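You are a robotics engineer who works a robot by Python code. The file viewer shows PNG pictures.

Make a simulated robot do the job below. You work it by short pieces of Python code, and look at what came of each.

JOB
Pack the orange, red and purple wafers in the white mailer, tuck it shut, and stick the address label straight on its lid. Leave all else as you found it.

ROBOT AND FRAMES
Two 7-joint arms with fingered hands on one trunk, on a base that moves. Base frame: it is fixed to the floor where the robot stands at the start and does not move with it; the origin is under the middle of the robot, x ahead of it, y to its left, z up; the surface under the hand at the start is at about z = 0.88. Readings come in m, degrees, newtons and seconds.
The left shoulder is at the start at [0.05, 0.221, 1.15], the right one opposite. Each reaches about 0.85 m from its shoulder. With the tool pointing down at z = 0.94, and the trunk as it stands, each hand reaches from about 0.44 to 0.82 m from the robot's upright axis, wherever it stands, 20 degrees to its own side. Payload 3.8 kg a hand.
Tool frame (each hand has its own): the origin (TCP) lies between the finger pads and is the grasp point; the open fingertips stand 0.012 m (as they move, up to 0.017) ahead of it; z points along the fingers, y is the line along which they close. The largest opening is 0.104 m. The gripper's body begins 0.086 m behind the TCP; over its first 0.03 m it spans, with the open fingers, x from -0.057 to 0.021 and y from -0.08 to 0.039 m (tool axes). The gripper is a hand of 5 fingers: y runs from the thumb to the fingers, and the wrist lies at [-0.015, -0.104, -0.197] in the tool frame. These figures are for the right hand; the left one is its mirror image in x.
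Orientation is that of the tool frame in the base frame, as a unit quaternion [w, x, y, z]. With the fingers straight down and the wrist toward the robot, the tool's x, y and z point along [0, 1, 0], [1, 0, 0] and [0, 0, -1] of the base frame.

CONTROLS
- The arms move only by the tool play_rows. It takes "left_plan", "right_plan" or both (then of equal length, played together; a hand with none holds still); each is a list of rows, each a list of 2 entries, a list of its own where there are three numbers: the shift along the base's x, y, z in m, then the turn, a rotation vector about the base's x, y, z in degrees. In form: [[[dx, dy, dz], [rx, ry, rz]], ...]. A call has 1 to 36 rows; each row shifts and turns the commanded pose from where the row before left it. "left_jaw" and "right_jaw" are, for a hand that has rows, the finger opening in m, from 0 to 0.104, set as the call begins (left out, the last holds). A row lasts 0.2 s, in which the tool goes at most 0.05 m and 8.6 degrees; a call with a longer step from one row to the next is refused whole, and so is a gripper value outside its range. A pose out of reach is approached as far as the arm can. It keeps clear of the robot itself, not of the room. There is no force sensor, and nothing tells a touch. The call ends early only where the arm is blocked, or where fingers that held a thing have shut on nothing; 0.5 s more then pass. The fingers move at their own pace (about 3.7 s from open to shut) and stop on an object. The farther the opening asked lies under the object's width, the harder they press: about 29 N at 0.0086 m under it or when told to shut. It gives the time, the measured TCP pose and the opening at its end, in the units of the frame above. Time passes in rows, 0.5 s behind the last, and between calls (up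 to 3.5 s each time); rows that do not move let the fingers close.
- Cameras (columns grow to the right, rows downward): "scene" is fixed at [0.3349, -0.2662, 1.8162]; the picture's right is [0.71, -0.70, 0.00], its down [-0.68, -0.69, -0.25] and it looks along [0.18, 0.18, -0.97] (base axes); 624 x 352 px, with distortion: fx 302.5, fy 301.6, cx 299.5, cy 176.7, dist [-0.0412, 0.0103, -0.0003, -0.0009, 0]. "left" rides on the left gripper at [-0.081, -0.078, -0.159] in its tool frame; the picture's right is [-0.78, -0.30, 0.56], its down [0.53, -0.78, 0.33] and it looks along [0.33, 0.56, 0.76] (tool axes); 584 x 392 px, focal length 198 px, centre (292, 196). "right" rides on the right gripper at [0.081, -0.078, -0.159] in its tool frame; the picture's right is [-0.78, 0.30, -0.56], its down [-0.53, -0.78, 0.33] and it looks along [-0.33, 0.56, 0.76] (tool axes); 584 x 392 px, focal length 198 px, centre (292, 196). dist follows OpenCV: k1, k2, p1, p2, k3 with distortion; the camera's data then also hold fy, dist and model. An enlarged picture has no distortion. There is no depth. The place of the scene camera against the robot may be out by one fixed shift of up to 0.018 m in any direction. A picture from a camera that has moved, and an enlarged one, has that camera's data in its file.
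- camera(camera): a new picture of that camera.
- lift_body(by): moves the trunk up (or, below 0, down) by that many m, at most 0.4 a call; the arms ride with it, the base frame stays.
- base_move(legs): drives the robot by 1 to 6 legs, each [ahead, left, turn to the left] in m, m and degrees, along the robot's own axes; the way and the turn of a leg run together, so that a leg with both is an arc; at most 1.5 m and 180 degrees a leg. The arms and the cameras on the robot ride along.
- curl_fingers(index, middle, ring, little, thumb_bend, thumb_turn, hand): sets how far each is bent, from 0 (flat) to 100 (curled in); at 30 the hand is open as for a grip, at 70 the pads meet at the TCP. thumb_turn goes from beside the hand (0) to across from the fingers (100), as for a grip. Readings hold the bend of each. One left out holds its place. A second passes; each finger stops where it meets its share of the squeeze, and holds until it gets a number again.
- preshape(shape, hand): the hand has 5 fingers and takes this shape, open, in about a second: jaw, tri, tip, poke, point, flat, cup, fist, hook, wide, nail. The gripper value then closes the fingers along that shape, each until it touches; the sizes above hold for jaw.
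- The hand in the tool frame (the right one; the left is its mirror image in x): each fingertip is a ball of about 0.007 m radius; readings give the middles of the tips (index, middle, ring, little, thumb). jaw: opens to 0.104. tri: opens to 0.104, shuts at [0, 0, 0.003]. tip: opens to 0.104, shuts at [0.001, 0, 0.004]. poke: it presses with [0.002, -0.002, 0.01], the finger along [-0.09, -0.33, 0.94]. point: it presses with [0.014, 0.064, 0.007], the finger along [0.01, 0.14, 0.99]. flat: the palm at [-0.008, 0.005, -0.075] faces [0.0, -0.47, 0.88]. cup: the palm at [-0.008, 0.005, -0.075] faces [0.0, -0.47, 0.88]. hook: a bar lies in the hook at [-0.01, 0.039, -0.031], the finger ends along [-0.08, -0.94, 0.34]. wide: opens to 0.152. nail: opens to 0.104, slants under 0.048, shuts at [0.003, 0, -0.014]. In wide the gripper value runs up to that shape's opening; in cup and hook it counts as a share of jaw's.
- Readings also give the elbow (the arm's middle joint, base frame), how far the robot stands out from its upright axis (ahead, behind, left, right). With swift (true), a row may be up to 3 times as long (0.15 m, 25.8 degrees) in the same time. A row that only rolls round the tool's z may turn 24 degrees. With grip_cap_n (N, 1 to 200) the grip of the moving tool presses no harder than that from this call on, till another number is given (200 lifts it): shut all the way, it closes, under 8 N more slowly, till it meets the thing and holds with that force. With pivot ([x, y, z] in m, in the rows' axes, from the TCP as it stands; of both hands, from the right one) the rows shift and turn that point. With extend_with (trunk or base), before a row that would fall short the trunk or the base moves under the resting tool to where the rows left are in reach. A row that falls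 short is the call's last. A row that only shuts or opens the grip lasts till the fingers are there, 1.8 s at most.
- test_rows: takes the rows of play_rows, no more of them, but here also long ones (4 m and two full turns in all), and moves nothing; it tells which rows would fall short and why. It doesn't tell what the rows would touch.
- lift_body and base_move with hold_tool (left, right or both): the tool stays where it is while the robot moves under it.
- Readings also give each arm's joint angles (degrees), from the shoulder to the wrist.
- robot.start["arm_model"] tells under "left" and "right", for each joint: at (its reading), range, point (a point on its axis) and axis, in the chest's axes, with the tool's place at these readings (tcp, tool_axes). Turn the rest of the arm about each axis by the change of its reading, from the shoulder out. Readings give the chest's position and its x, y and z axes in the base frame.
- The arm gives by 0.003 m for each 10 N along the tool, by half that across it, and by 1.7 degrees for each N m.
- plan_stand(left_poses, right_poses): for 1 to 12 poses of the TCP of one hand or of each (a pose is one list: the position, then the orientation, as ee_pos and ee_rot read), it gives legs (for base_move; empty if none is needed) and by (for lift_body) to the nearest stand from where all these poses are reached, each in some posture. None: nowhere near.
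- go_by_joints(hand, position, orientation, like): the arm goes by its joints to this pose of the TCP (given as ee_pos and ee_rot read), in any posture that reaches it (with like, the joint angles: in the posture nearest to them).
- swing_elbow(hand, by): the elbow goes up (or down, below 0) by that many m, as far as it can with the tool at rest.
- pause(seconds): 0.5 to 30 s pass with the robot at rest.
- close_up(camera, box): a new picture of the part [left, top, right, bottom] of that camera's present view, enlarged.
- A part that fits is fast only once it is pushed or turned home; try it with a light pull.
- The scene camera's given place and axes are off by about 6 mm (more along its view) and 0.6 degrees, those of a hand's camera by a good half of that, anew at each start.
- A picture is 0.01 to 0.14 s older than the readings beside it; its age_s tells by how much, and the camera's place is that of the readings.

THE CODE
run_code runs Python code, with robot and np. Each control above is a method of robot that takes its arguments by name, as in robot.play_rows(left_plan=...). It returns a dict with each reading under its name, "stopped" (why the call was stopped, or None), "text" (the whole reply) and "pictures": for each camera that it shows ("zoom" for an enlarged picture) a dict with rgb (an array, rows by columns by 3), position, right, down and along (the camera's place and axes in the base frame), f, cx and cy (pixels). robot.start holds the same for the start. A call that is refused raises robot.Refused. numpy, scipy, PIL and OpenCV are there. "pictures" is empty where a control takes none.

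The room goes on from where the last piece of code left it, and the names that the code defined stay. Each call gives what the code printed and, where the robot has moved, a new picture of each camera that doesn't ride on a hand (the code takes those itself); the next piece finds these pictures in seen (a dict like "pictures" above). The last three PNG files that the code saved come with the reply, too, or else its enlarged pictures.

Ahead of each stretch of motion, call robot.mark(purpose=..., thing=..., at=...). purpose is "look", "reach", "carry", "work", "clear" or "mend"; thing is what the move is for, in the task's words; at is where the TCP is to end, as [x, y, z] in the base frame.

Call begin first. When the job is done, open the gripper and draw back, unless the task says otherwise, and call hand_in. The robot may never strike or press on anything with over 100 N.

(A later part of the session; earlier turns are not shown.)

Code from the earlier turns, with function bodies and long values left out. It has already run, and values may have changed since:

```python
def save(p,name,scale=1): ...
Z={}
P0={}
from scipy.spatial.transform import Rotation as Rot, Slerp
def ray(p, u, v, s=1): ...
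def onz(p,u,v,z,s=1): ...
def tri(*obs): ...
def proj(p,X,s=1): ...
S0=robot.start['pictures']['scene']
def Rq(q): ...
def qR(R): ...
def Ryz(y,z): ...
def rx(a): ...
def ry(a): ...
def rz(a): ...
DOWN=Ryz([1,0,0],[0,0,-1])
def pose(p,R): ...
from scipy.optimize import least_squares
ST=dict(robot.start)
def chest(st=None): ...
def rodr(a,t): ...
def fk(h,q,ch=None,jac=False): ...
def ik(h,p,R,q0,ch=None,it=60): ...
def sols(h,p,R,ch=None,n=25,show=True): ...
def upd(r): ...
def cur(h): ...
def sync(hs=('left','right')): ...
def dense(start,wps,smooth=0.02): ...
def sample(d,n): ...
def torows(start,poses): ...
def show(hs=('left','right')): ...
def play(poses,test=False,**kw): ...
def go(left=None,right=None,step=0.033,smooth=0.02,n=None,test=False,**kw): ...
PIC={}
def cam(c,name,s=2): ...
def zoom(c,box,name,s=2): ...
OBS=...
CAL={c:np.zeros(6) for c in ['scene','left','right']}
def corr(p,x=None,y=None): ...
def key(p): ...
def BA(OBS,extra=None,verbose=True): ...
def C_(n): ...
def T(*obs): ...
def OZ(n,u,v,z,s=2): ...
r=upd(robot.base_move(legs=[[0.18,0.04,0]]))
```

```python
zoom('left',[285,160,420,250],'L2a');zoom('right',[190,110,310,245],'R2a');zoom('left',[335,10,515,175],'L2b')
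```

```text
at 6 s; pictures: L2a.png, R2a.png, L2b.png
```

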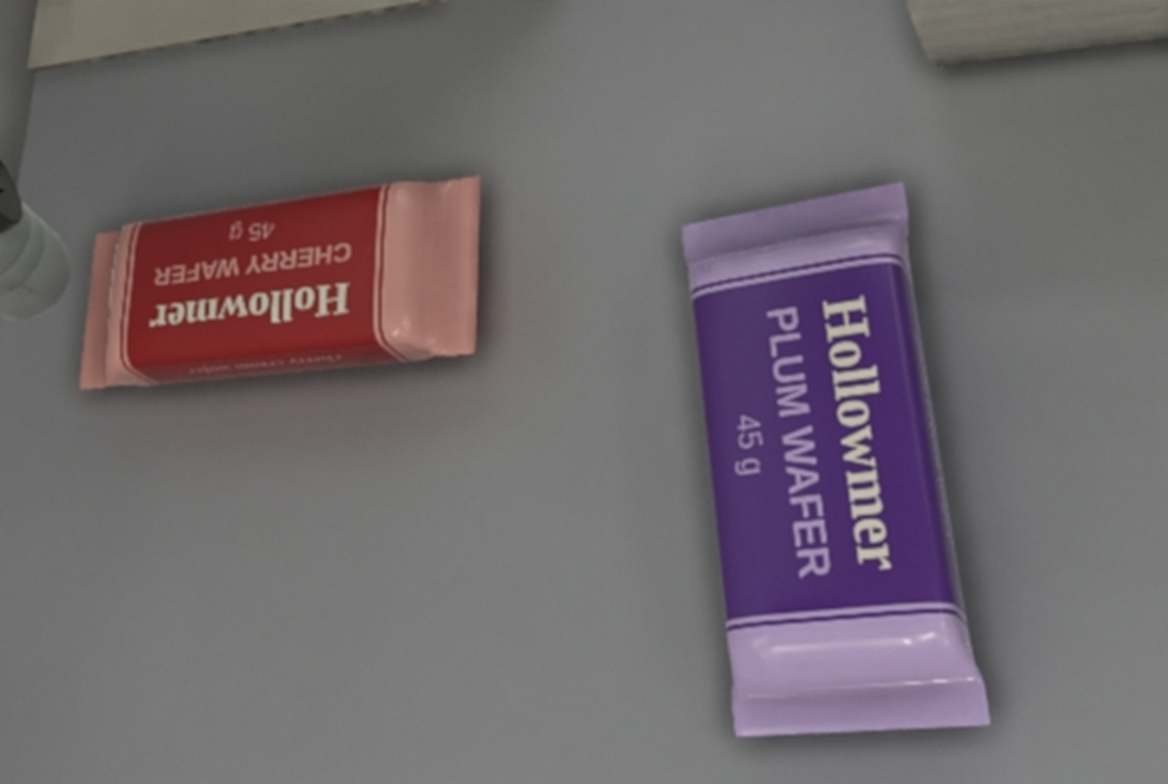

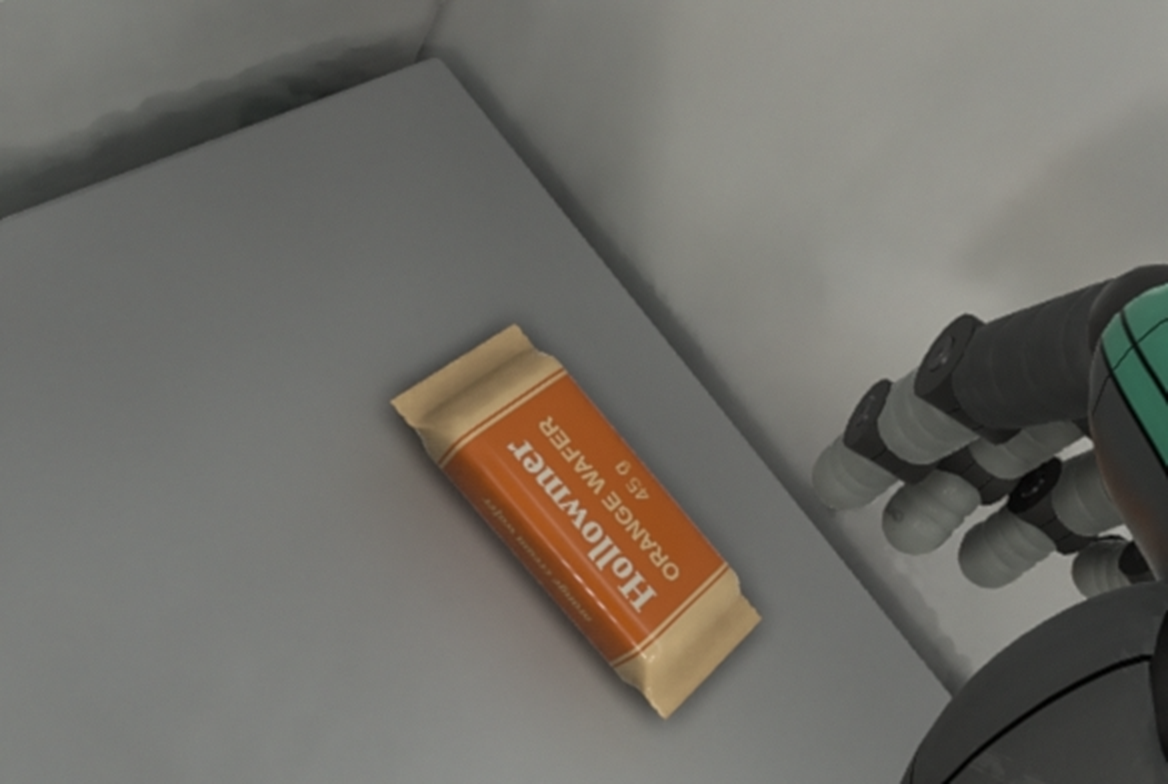

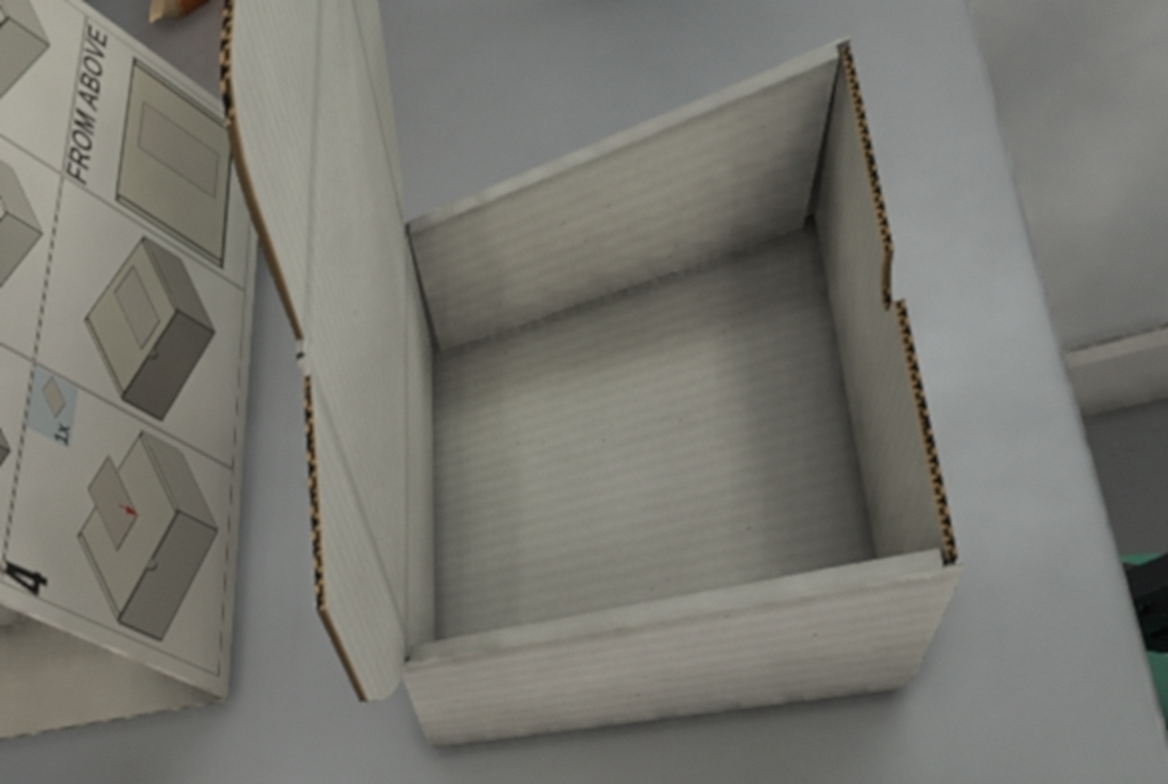

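```python
def add(n,*o): OBS.setdefault(n,[]).extend(o)
add('oNL',('R2a',665,718));add('oNR',('R2a',761,617));add('oFR',('R2a',515,324));add('oFL',('R2a',390,402));add('oH',('R2a',634,614))
add('pLN',('L2a',990,724));add('pLF',('L2a',736,736));add('pRN',('L2a',904,182));add('pH',('L2a',864,296));add('pRF',('L2a',682,226),('L1b',428,352))
add('rFL',('L2a',80,389),('b2',772,25));add('rFR',('L2a',96,234),('b2',860,101));add('rNL',('L2a',474,353),('L1b',299,438))
add('FRt',('L2b',849,39));add('FLt',('L2b',959,566));add('BLt',('L2b',404,667));add('BLb',('L2b',434,744),('L1b',597,240))
add('wLt',('L2b',321,608),('S1a',473,98));add('lidL',('L2b',301,352));add('cardBR',('R2',302,616));add('cardTL',('L2',456,208));add('labTR',('R2',648,688))
add('flBR',('L2b',437,349),('L1c',577,746));add('FLti',('L2b',940,549),('L1b',993,71));add('BRti',('L2b',412,235),('L1c',503,638),('r1',552,114))
OBS.pop('BRb')
X=BA(OBS)
print('rNR',OZ('L2a',481,177,X['rNL'][2]),'card base',OZ('L2a',28,68,.883),OZ('L2b',228,699,.883))
print('table right edge',OZ('R2a',438,57,.883),OZ('R2a',950,690,.883))
```

```text
scene [ 4.8 -2.5  7.3] [ 0.06 -0.41 -0.44]
left [ 1.3  1.8 -2.3] [-0.01  0.12  0.26]
right [ 1.1  1.5 -0.5] [-0.12  0.06  0.01]
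FRt [ 0.486  -0.0439  0.9557] [1.3, 0.1, 1.2, 1.7, 1.0]
FRb [ 0.4866 -0.0428  0.8847] [0.4, 0.5, 0.1]
BRt [ 0.6382 -0.0487  0.9569] [1.5, 1.3, 1.3]
FLt [0.4913 0.193  0.9565] [1.5, 0.2, 0.6]
FLb [0.4908 0.1956 0.8898] [0.6, 0.3]
BLt [0.644  0.192  0.9578] [3.2, 3.8, 0.8]
wRt [ 0.6391 -0.0992  1.0746] [0.6, 0.8, 1.7]
wRl [ 0.638  -0.0988  1.0209] [3.7, 0.3, 0.7, 1.5]
lidR [ 0.64   -0.0348  1.1053] [1.4, 0.6, 1.2]
lidL [0.6444 0.1773 1.1052] [1.1, 2.7, 1.4]
labTL [ 0.5313 -0.3006  0.9562] [1.1, 1.7, 0.8, 1.2]
labTR [ 0.5299 -0.3767  0.9564] [0.8, 0.4, 1.1, 1.7]
labBR [ 0.4157 -0.3746  0.9556] [1.2, 1.2, 0.5]
oNL [ 0.6922 -0.4511  0.893 ] [0.5, 0.5, 1.4, 0.6, 1.6]
oNR [ 0.6916 -0.5028  0.8936] [1.0, 0.3, 0.7, 1.0]
oFR [ 0.8194 -0.5041  0.8916] [1.2, 0.8, 0.5]
oFL [ 0.8198 -0.4521  0.892 ] [0.8, 0.4, 0.5]
oH [ 0.724  -0.4616  0.9045] [1.9, 1.5, 1.9]
pLN [0.6374 0.3533 0.8952] [0.3, 0.5, 0.2]
pLF [0.6894 0.3587 0.8933] [0.4, 0.4, 0.6]
pRN [0.651  0.2267 0.8952] [1.1, 0.8, 0.6]
pH [0.6583 0.2589 0.9063] [0.3, 0.2, 0.3]
cardBR [ 0.7307 -0.2723  0.8878] [0.4, 0.5, 0.2, 0.5]
cardTR [ 0.8803 -0.2752  1.1446] [0.2, 0.2]
cardTL [0.8889 0.1412 1.1438] [1.0, 0.3, 1.9, 2.7]
pRF [0.7025 0.2321 0.8952] [0.1, 0.1]
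rFL [0.8838 0.2654 0.8941] [1.2, 1.1]
rFR [0.8846 0.2138 0.8945] [0.4, 0.4]
rNL [0.7567 0.2622 0.8938] [0.3, 0.3]
BLb [0.6437 0.1914 0.8866] [1.4, 1.2]
wLt [0.6459 0.2415 1.0756] [0.9, 1.0]
flBR [ 0.6356 -0.0392  0.8847] [1.0, 1.0]
FLti [0.4947 0.1866 0.9577] [0.5, 0.5]
BRti [ 0.6364 -0.0395  0.9559] [1.9, 2.0, 0.1]
rNR [0.7572 0.2095 0.8938] card base [0.9312 0.1397 0.883 ] [0.7402 0.144  0.883 ]
table right edge [ 0.9133 -0.5579  0.883 ] [ 0.6153 -0.5555  0.883 ]
at 6 s; pictures: none, as the robot has not moved
```

```python
Ro=rz(-90.5)*DOWN
robot.mark(purpose='reach',thing='orange wafer',at=[0.760,-0.4775,0.898])
r=go(right=[([0.755,-0.47,1.0],Ro),([0.760,-0.4775,0.955],Ro)])
cam('right','R3');print(ST['stands out'])
```

```text
t 7.6 stopped None
right [ 0.7617 -0.4791  0.9549] err mm [ 1.7 -1.6 -0.1] deg 0.3 w 0.0814 q [78.6, 52.9, -57.5, 67.2, 34.9, -104.1, 91.3] elb [0.4229, -0.3971, 1.1]
[0.606, 0.352, 0.521, 0.591]
at 8 s; pictures: scene, R3.png
```

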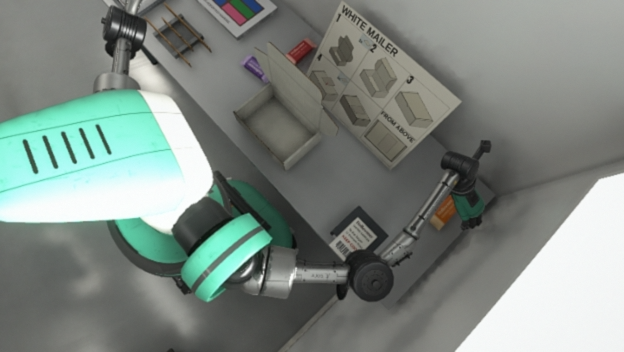

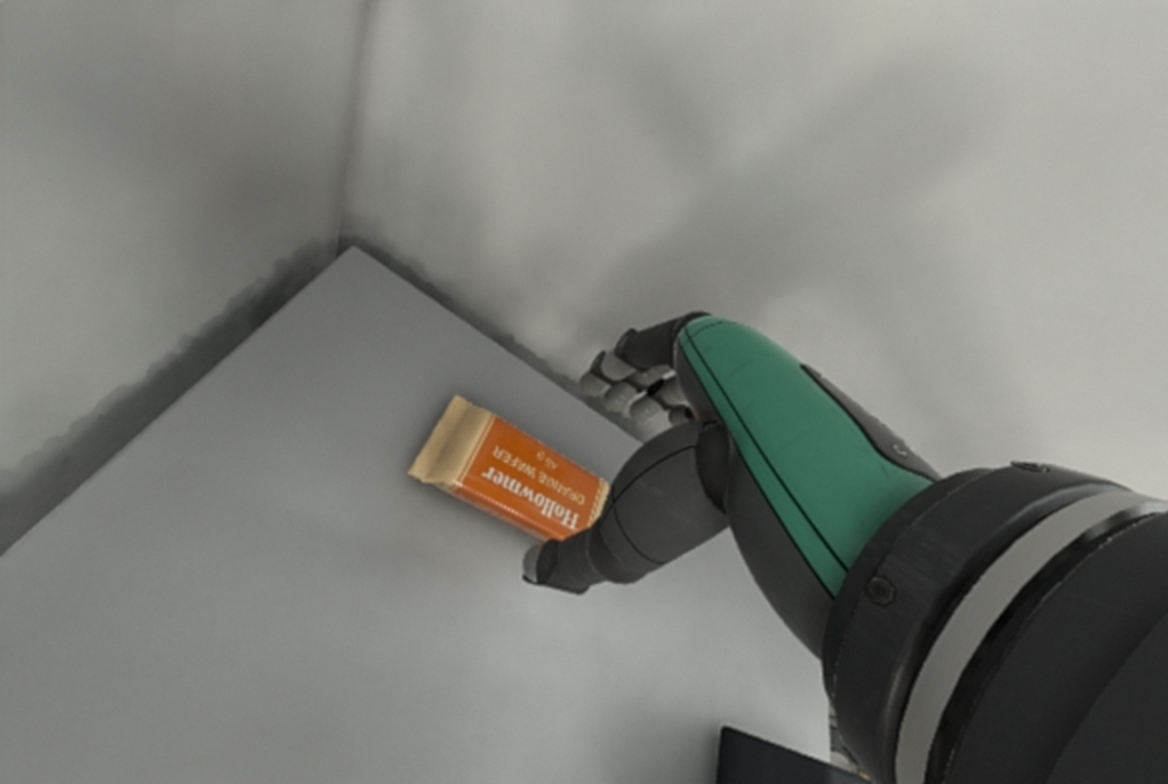

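```python
print(OZ('R3',456,394,.893),OZ('R3',408,474,.893))
ZR=[[0,0,0],[0,0,0]]
def grip(h,w,n=2,**kw):
    r=upd(robot.play_rows(**{h+'_plan':[ZR]*n,h+'_jaw':w},**kw));print('t',r['time'],r['stopped'],ST[h+'_fingertips'],ST[h+'_bend']);show([h]);return r
r=go(right=[([0.759,-0.4765,0.898],Ro)],step=0.02)
grip('right',0.0,1,grip_cap_n=8)
cam('right','R4')
```

```text
[ 0.8205 -0.5047  0.893 ] [ 0.8205 -0.4518  0.893 ]
t 8.9 stopped None
right [ 0.7603 -0.4761  0.8967] err mm [ 1.3  0.4 -1.3] deg 0.3 w 0.0814 q [73.6, 52.7, -59.7, 66.6, 35.7, -98.5, 95.7] elb [0.4149, -0.3994, 1.083]
t 11.4 None [[0.0057, 0.0275, 0.0039], [-0.0105, 0.0278, 0.0049], [-0.0284, 0.0255, -0.0006], [-0.0419, 0.0247, -0.0117], [-0.0004, -0.0333, 0.0036]] [54.0, 54.0, 57.0, 58.0, 52.0, 100.0]
right [ 0.7603 -0.4761  0.8969] err mm [ 1.3  0.4 -1.1] deg 0.3 w 0.0434 q [73.6, 52.7, -59.7, 66.6, 35.7, -98.5, 95.7] elb [0.4149, -0.3994, 1.083]
at 11 s; pictures: scene, R4.png
```

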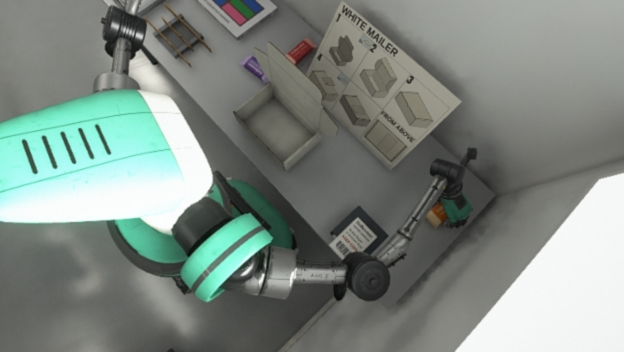

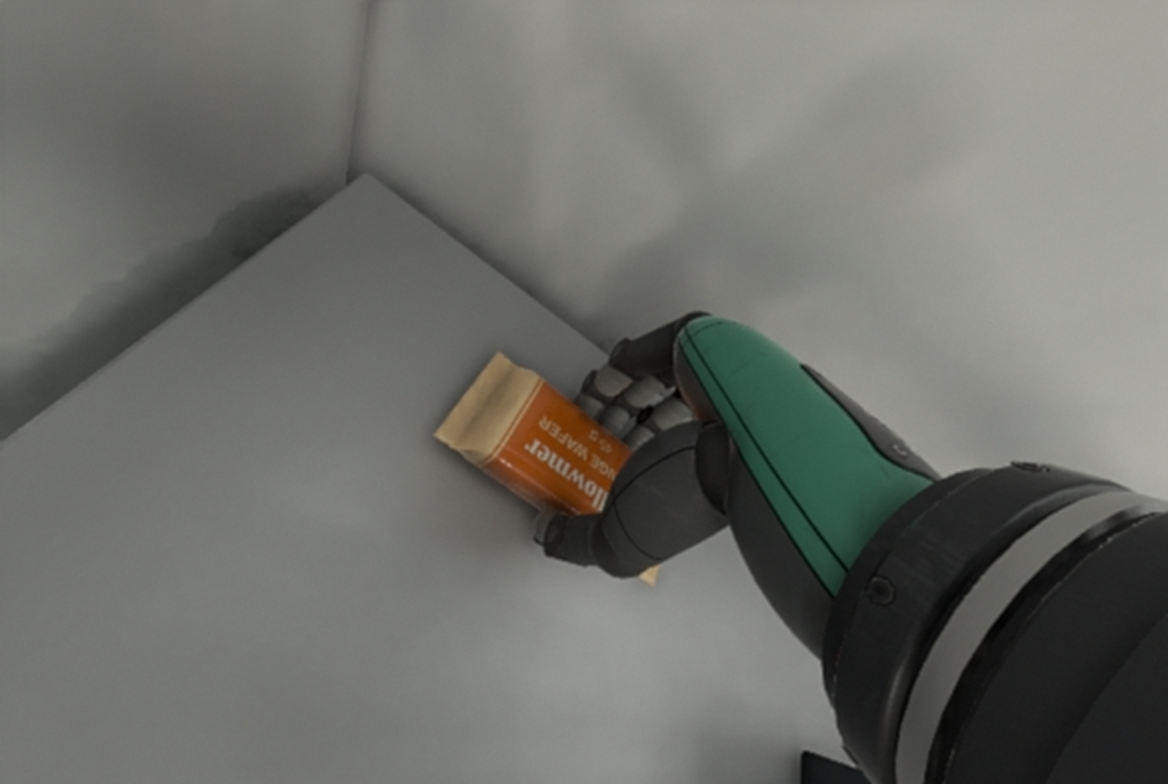

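```python
Rb=rz(90-1.2)*DOWN
robot.mark(purpose='carry',thing='orange wafer',at=[0.563,0.022,0.902])
r=go(right=[([0.755,-0.47,0.98],Ro),([0.69,-0.36,1.02],rz(-35)*DOWN),([0.575,-0.19,1.02],rz(35)*DOWN),([0.55,-0.06,1.01],rz(80)*DOWN),([0.56,0.022,0.99],Rb)],step=0.033)
cam('right','R5');zoom('scene',[220,70,350,190],'S5');print(ST['stands out'],ST['right_fingertips'])
```

```text
t 17.8 stopped None
right [0.5608 0.0214 0.9902] err mm [ 0.8 -0.6  0.2] deg 0.4 w 0.0423 q [77.4, 45.0, -61.3, 121.0, 95.2, -73.3, -17.4] elb [0.4454, -0.3701, 1.0811]
[0.591, 0.352, 0.521, 0.48] [[0.0045, 0.0282, 0.0046], [-0.0105, 0.0278, 0.0049], [-0.0274, 0.0252, -0.001], [-0.0419, 0.0247, -0.0117], [-0.0006, -0.0335, 0.0025]]
at 18 s; pictures: scene, R5.png, S5.png
```

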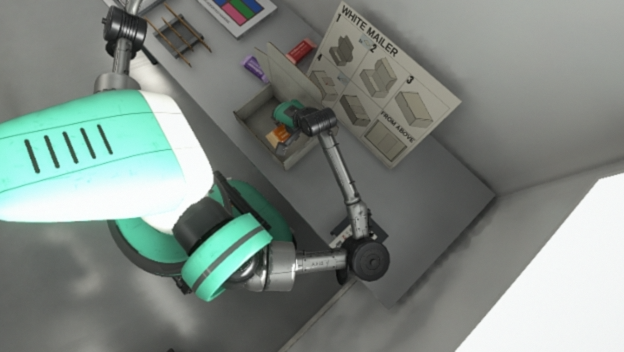

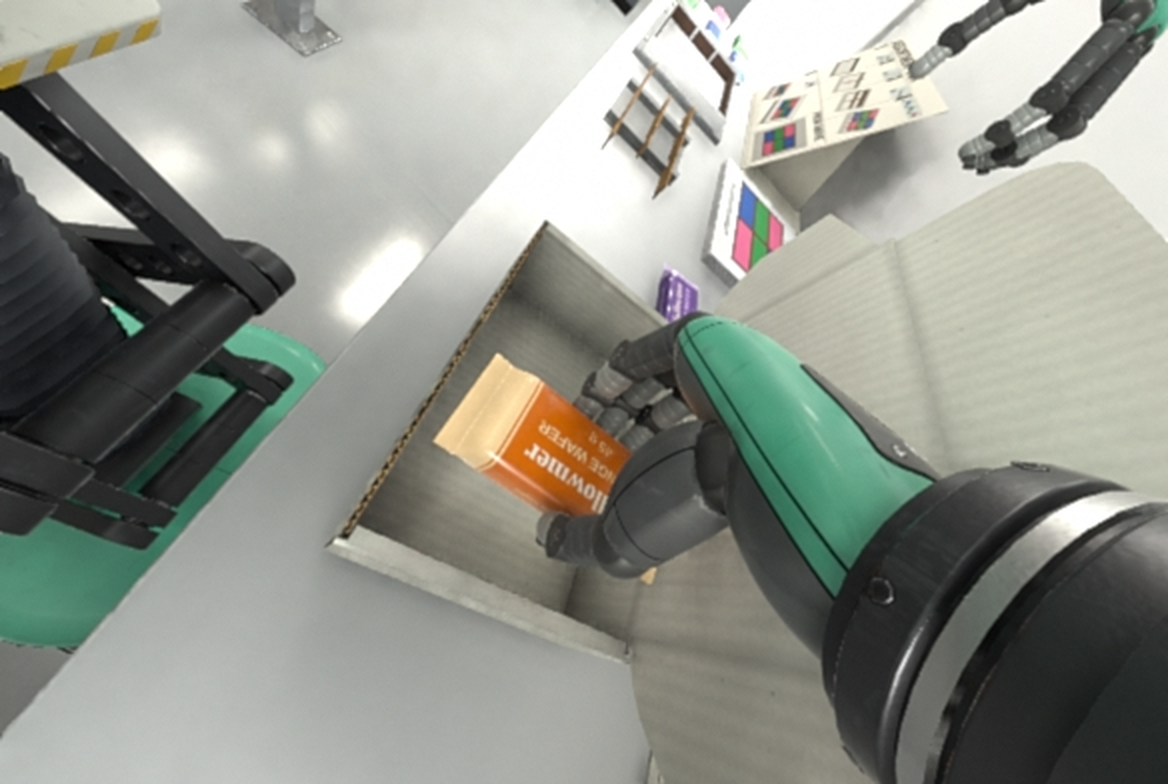

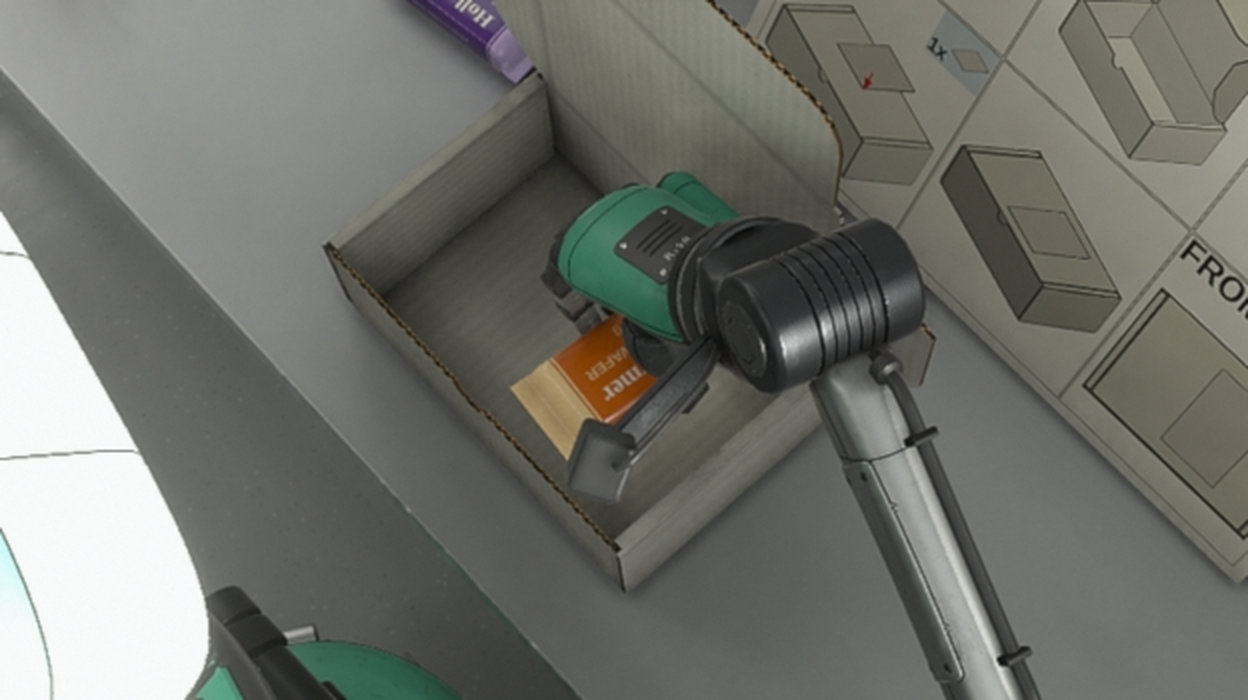

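```python
z=0.9865
print([OZ('R5',*uv,z) for uv in [(499,352),(434,436),(653,585)]])
print(T(('R5',499,352),('S5',510,388)))
print('wrist housing',[OZ('S5',*uv,1.187) for uv in [(745,335),(872,220),(925,315),(720,290),(775,392)]],fk('right',ST['right_joint angles'])[2][5])
print('box',OZ('R5',327,547,.956),OZ('R5',546,220,.957),OZ('R5',358,526,.956),OZ('R5',628,664,.957))
print('thumb outer',[OZ('R5',620,577,z) for z in (1.03,1.05,1.07)],OZ('S5',640,368,1.05))
```

```text
[array([0.5035, 0.0518, 0.9865]), array([0.4969, 0.0005, 0.9865]), array([ 0.6228, -0.0141,  0.9865])]
(array([0.5024, 0.051 , 0.9872]), array([0.001, 0.001]))
wrist housing [array([ 0.5423, -0.0729,  1.187 ]), array([ 0.612 , -0.0725,  1.187 ]), array([ 0.5981, -0.1152,  1.187 ]), array([ 0.5485, -0.0527,  1.187 ]), array([ 0.5342, -0.0977,  1.187 ])] [ 0.5744 -0.0832  1.1852]
box [ 0.4864 -0.0469  0.956 ] [0.4923 0.1897 0.957 ] [ 0.492  -0.0363  0.956 ] [ 0.6417 -0.0476  0.957 ]
thumb outer [array([ 0.5689, -0.0281,  1.03  ]), array([ 0.5536, -0.033 ,  1.05  ]), array([ 0.5383, -0.0379,  1.07  ])] [ 0.5396 -0.0083  1.05  ]
at 18 s; pictures: none, as the robot has not moved
```

```python
Rb=rz(94.3)*DOWN
r=go(right=[([0.564,0.025,0.968],Rb),([0.5645,0.025,0.9025],Rb)],step=0.018,smooth=0.006)
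robot.mark(purpose='clear',thing='orange wafer',at=[0.56,0.025,1.0])
grip('right',0.066,1)
cam('right','R6')
```

```text
t 19.6 stopped None
right [0.5652 0.0253 0.9012] err mm [ 0.7  0.3 -1.3] deg 0.1 w 0.0421 q [68.9, 44.4, -67.2, 117.0, 90.0, -67.6, -29.5] elb [0.4349, -0.3668, 1.0506]
t 21.1 None [[0.0062, 0.0398, 0.0045], [-0.011, 0.0402, 0.0032], [-0.028, 0.0417, 0.0012], [-0.0417, 0.041, -0.0115], [-0.0001, -0.0415, 0.0033]] [45.0, 45.0, 44.0, 46.0, 43.0, 99.0]
right [0.5655 0.0232 0.9007] err mm [ 1.  -1.8 -1.8] deg 0.2 w 0.0689 q [68.7, 44.4, -67.3, 116.9, 90.0, -67.5, -29.5] elb [0.4349, -0.3668, 1.0506]
at 21 s; pictures: scene, R6.png
```

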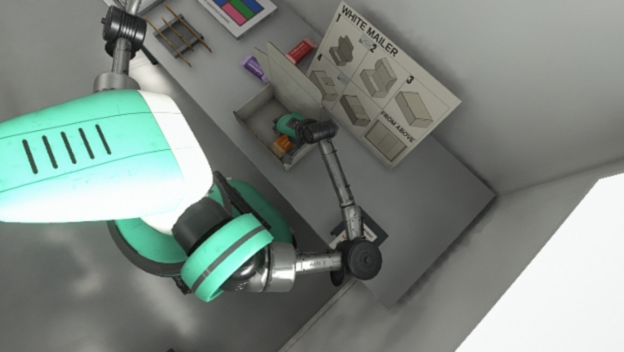

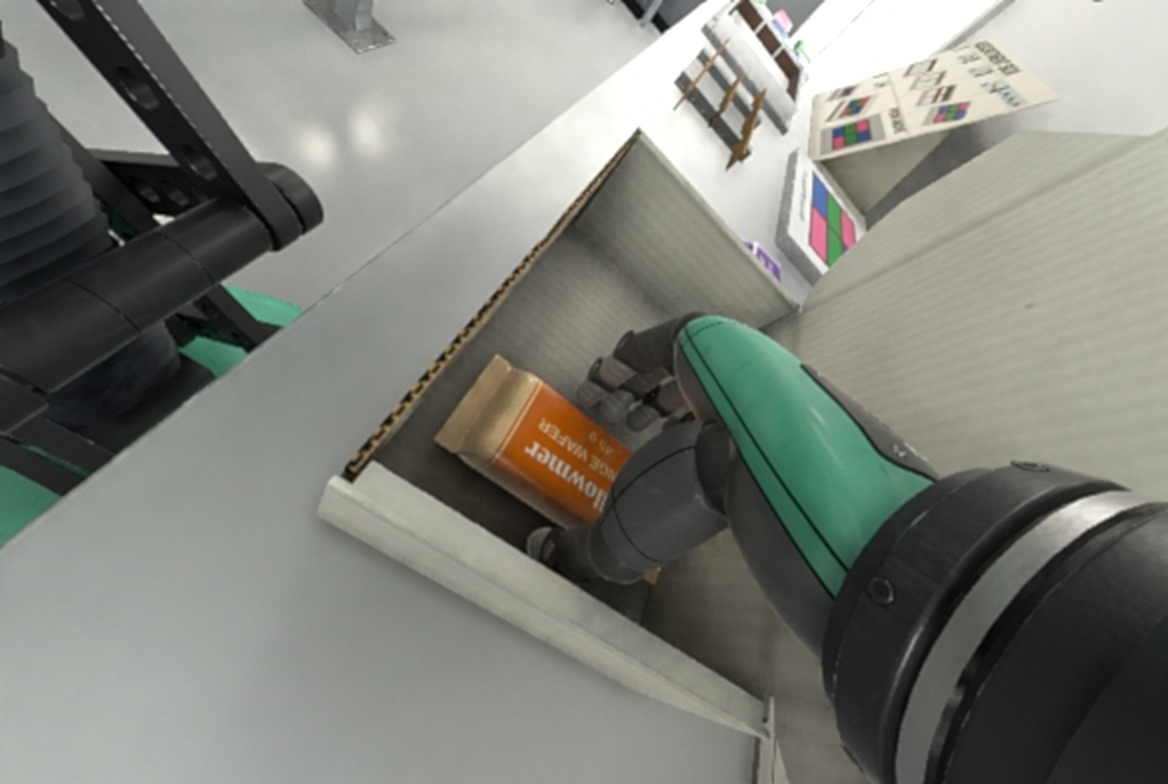

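```python
Rr=ry(-7)*rz(-90)*DOWN
robot.mark(purpose='reach',thing='red wafer',at=[0.815,0.238,0.898])
r=go(right=[([0.562,0.025,1.01],Rb),([0.55,-0.06,1.03],rz(85)*DOWN),([0.56,-0.17,1.04],rx(15)*rz(60)*DOWN)],
     left=[([0.79,0.30,1.06],Rr),([0.813,0.24,0.99],Rr),([0.814,0.238,0.95],Rr)],step=0.028,smooth=0.012)
cam('left','L7');cam('right','R7');zoom('scene',[220,30,350,180],'S7');print(ST['stands out'])
```

```text
t 24.4 stopped None
left [0.8129 0.2383 0.9497] err mm [-1.1  0.3 -0.3] deg 0.3 w 0.0804 q [77.9, 29.6, -44.9, 53.6, 88.9, -89.8, -75.5] elb [0.4864, 0.3874, 1.0749]
right [ 0.5607 -0.1709  1.0381] err mm [ 0.7 -0.9 -1.9] deg 0.4 w 0.069 q [63.4, 96.3, -46.5, 128.3, 130.0, -53.9, -33.2] elb [0.2338, -0.4746, 1.1736]
[0.685, 0.352, 0.42, 0.583]
at 24 s; pictures: scene, L7.png, R7.png, S7.png
```

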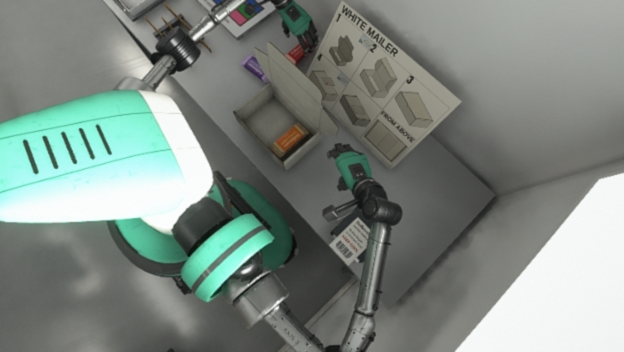

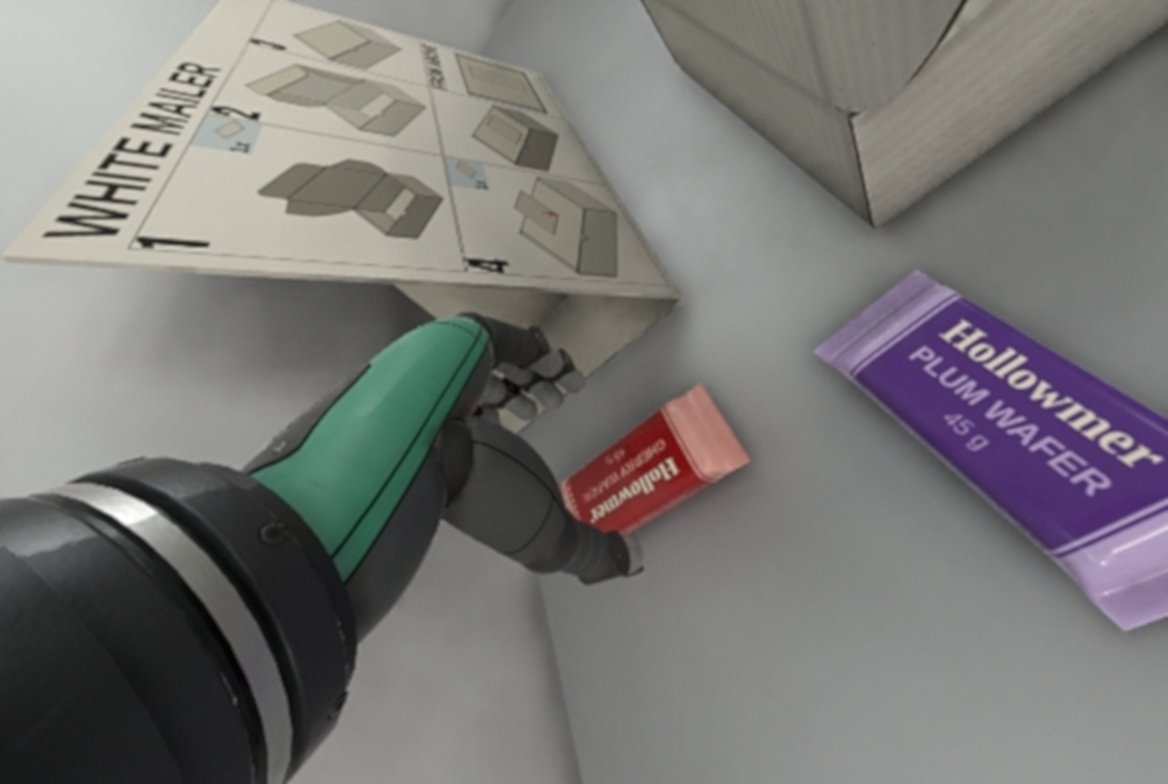

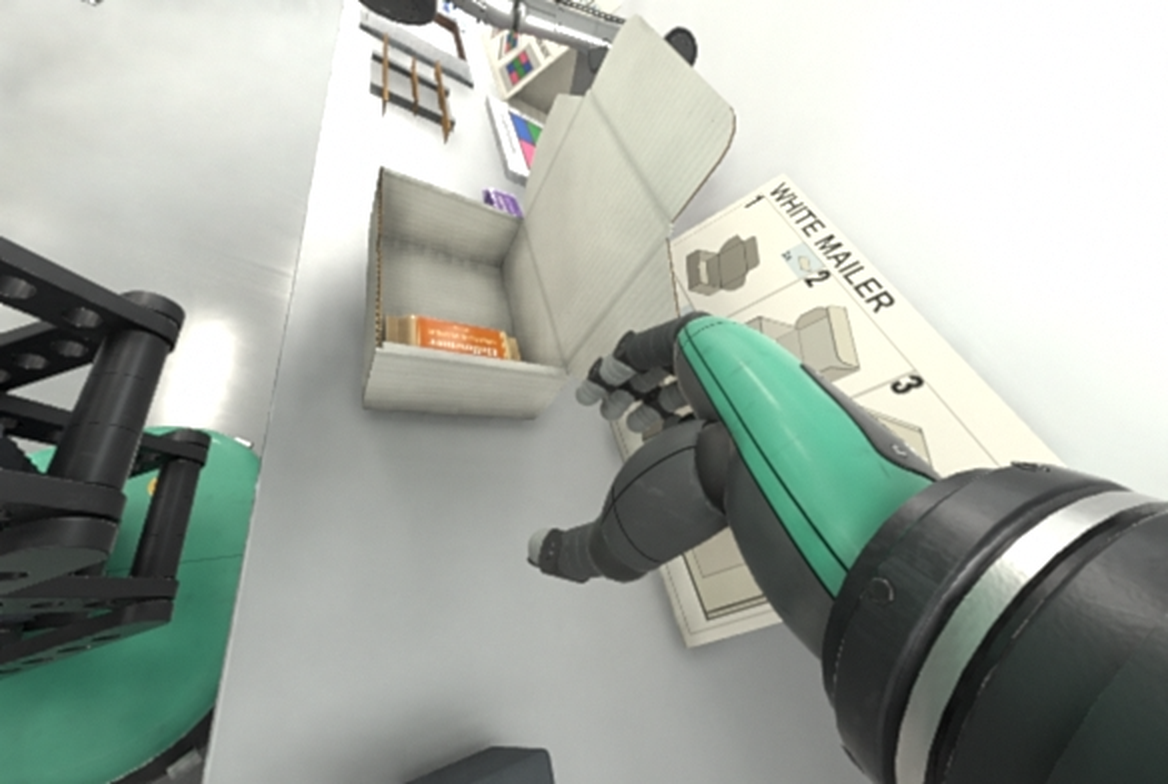

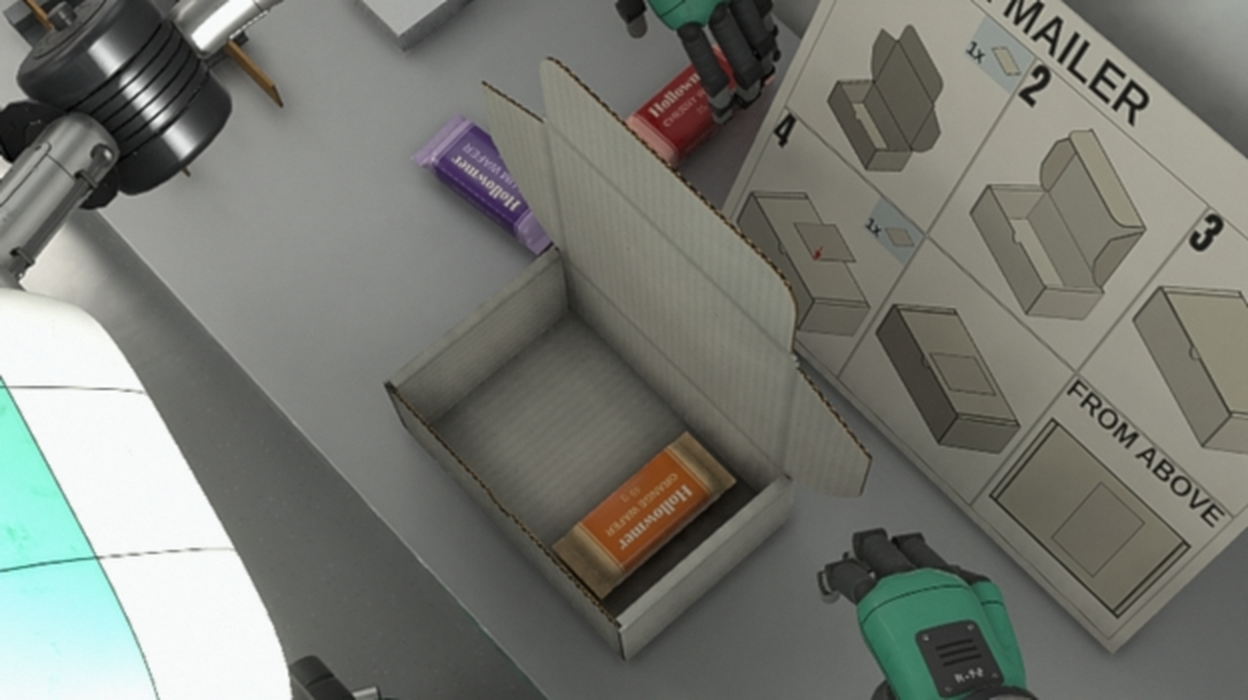

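```python
print('red near',OZ('L7',700,384,.894),OZ('L7',750,458,.894),'purple',OZ('L7',917,269,.895),OZ('L7',813,351,.895))
print('orange',[OZ('S7',*uv,.897) for uv in [(688,431),(736,481),(606,596),(555,545)]])
r=go(left=[([0.8155,0.2375,0.898],Rr)],step=0.02)
grip('left',0.0,1,grip_cap_n=8)
cam('left','L8')
```

```text
red near [0.759  0.2113 0.894 ] [0.7569 0.2611 0.894 ] purple [0.6535 0.2269 0.895 ] [0.7047 0.2324 0.895 ]
orange [array([0.6326, 0.0469, 0.897 ]), array([ 0.6304, -0.0042,  0.897 ]), array([ 0.5064, -0.003 ,  0.897 ]), array([0.5063, 0.049 , 0.897 ])]
t 26.0 stopped None
left [0.8138 0.2384 0.898 ] err mm [-1.7  0.9  0. ] deg 0.3 w 0.0804 q [73.3, 28.8, -44.9, 52.0, 87.7, -85.9, -79.3] elb [0.4799, 0.3854, 1.0577]
t 28.1 None [[-0.0059, 0.027, 0.0035], [0.0098, 0.0265, 0.0033], [0.0278, 0.0262, 0.0002], [0.0427, 0.0241, -0.0122], [-0.001, -0.0331, 0.0035]] [55.0, 55.0, 56.0, 59.0, 55.0, 100.0]
left [0.8139 0.2386 0.8981] err mm [-1.6  1.1  0.1] deg 0.3 w 0.0439 q [73.3, 28.8, -44.9, 52.0, 87.7, -85.9, -79.3] elb [0.4799, 0.3854, 1.0577]
at 28 s; pictures: scene, L8.png
```

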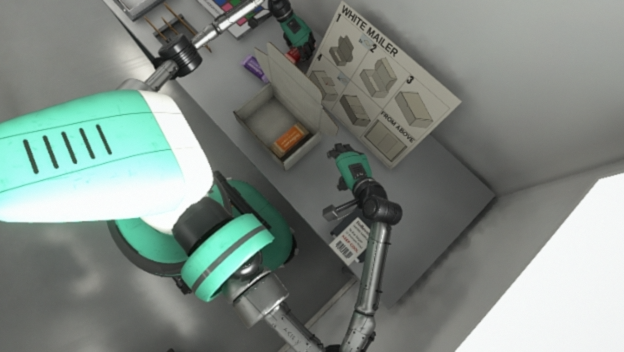

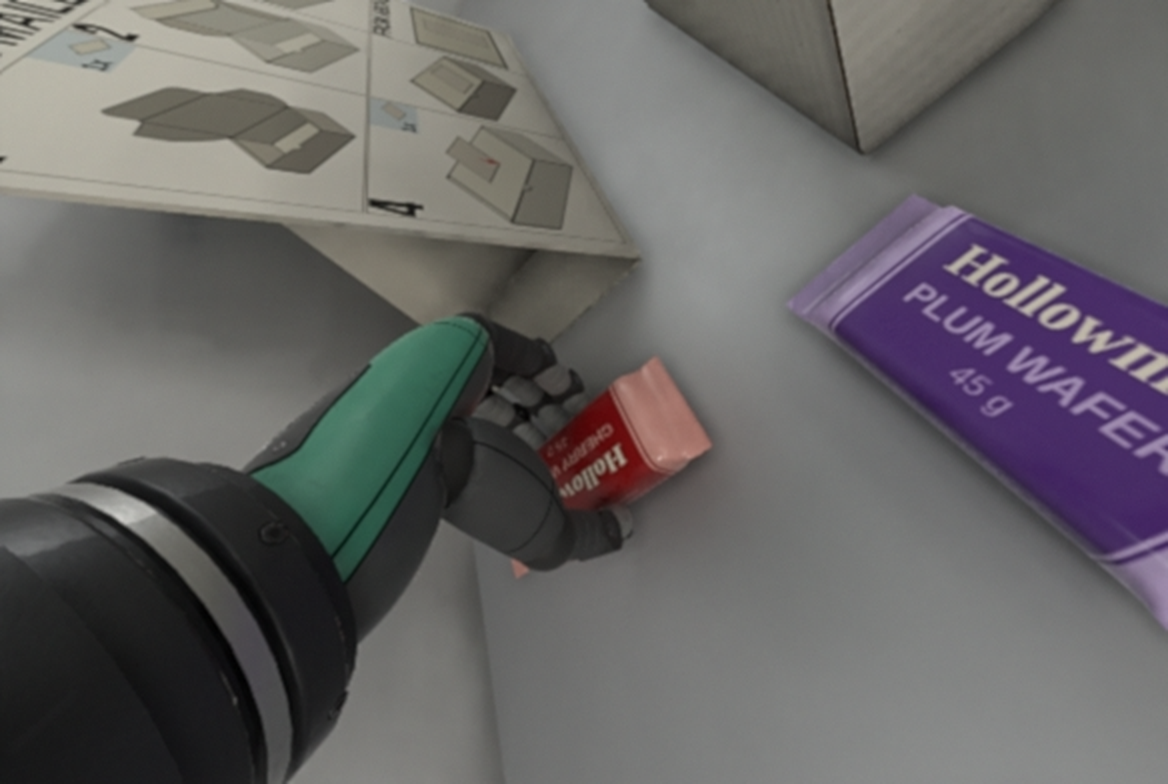

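```python
c=[OZ('L8',*uv,.894) for uv in [(656,357),(712,445),(517,577)]];print(c)
yaw=np.degrees(np.arctan2(*(c[2]-c[1])[1::-1]));print(yaw,(c[0]+c[2])/2)
Rb2=rz(-1.2-yaw)*Rr
robot.mark(purpose='carry',thing='red wafer',at=[0.564,0.12,0.903])
r=go(left=[([0.812,0.245,0.96],Rr),([0.77,0.335,0.995],Rr),([0.57,0.335,1.005],Rb2),([0.545,0.25,1.005],Rb2),([0.558,0.12,0.99],Rb2)],step=0.033,smooth=0.015)
cam('left','L9');cam('right','R9');zoom('scene',[220,50,350,170],'S9')
```

```text
[array([0.7582, 0.2134, 0.894 ]), array([0.7556, 0.264 , 0.894 ]), array([0.8803, 0.2693, 0.894 ])]
2.4562789278862467 [0.8193 0.2414 0.894 ]
t 32.5 stopped None
left [0.5565 0.1216 0.9882] err mm [-1.5  1.6 -1.8] deg 0.3 w 0.0434 q [59.2, 51.3, -40.9, 127.7, 93.1, -81.5, -29.7] elb [0.398, 0.4755, 1.043]
at 33 s; pictures: scene, L9.png, R9.png, S9.png
```

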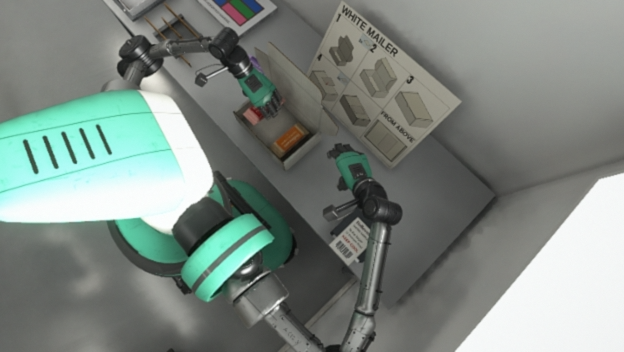

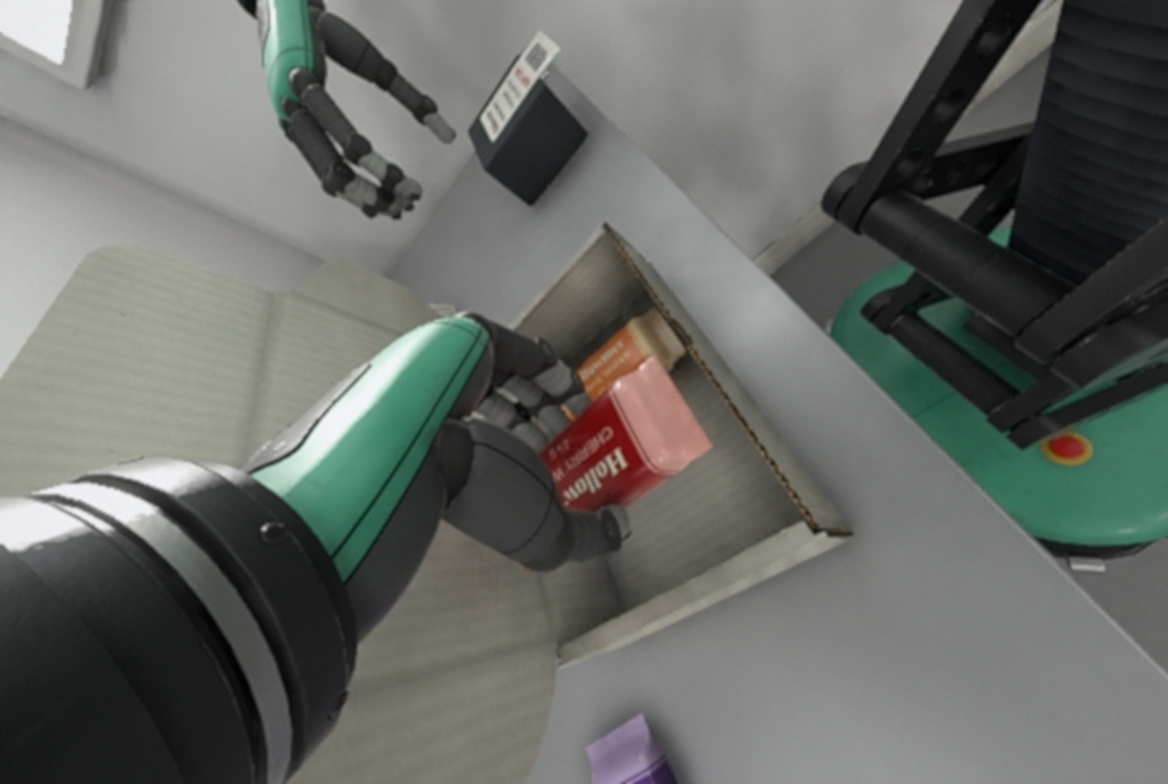

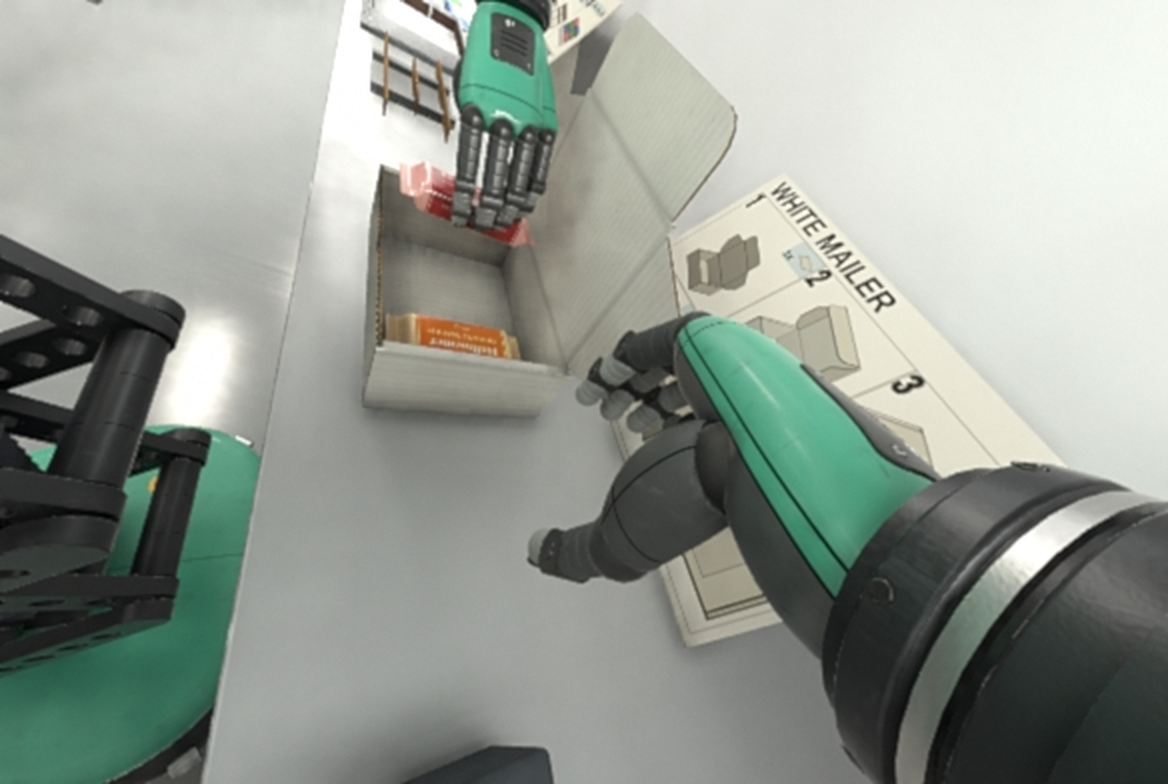

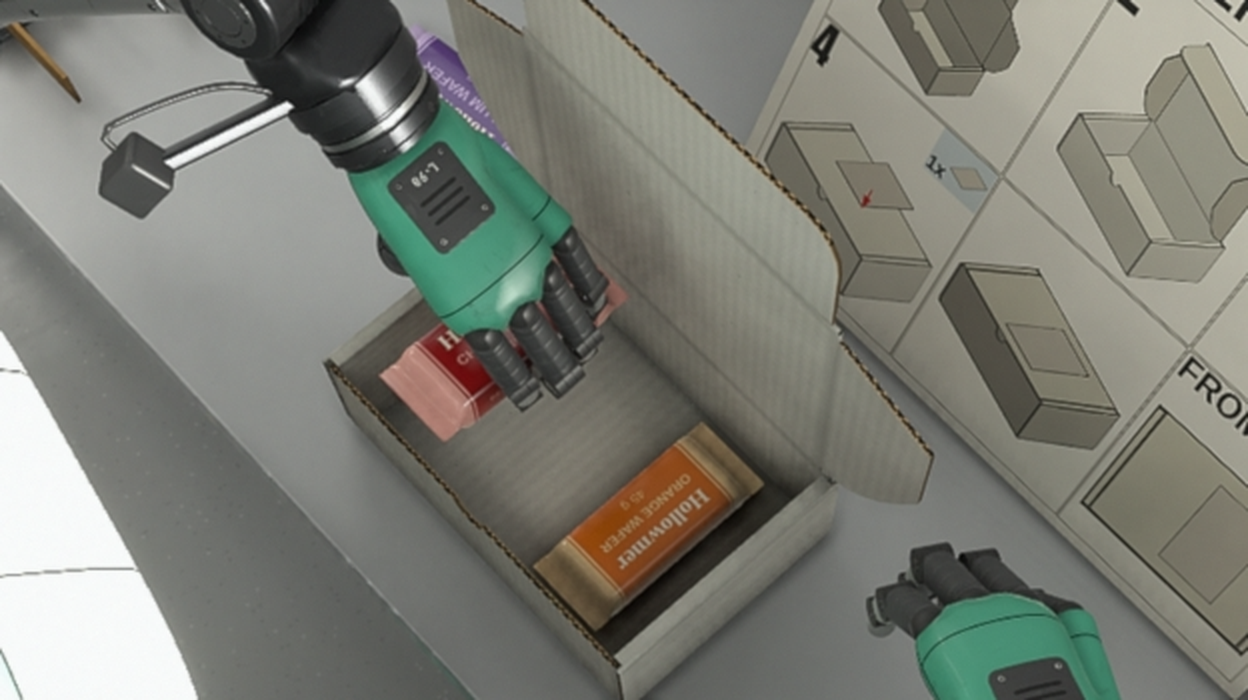

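```python
a=T(('L9',656,357),('S9',446,441));b=T(('L9',712,445),('S9',380,374));c=T(('S9',629,295),('R9',531,243));print(a,b,c)
ctr=(b[0]+c[0])/2;print(ctr)
assert abs(ctr[0]-0.562)<0.004 and abs(c[0][2]-a[0][2])<0.008
r=go(left=[([0.564,0.12,0.965],Rb2),([0.5655,0.12,0.904],Rb2)],step=0.018,smooth=0.006)
robot.mark(purpose='clear',thing='red wafer',at=[0.56,0.12,1.0])
grip('left',0.064,1)
cam('left','L10')
```

```text
(array([0.5005, 0.0994, 0.9868]), array([0.0009, 0.0009])) (array([0.5007, 0.1505, 0.9879]), array([0.0009, 0.0009])) (array([0.6248, 0.0976, 0.982 ]), array([0.0024, 0.0024]))
[0.5627 0.1241 0.985 ]
t 34.2 stopped None
left [0.5652 0.1215 0.9053] err mm [-0.3  1.5  1.3] deg 0.3 w 0.0418 q [49.1, 53.0, -45.6, 125.8, 84.6, -72.8, -37.3] elb [0.3735, 0.4821, 1.0202]
t 35.5 None [[-0.0062, 0.0384, 0.0044], [0.0114, 0.0391, 0.0031], [0.0281, 0.0402, 0.0003], [0.0415, 0.0407, -0.0124], [0.0006, -0.0417, 0.0032]] [45.0, 46.0, 45.0, 46.0, 44.0, 99.0]
left [0.5654 0.1217 0.9048] err mm [-0.1  1.7  0.8] deg 0.3 w 0.0652 q [49.0, 53.0, -45.6, 125.8, 84.6, -72.8, -37.3] elb [0.3735, 0.4821, 1.0202]
at 36 s; pictures: scene, L10.png
```

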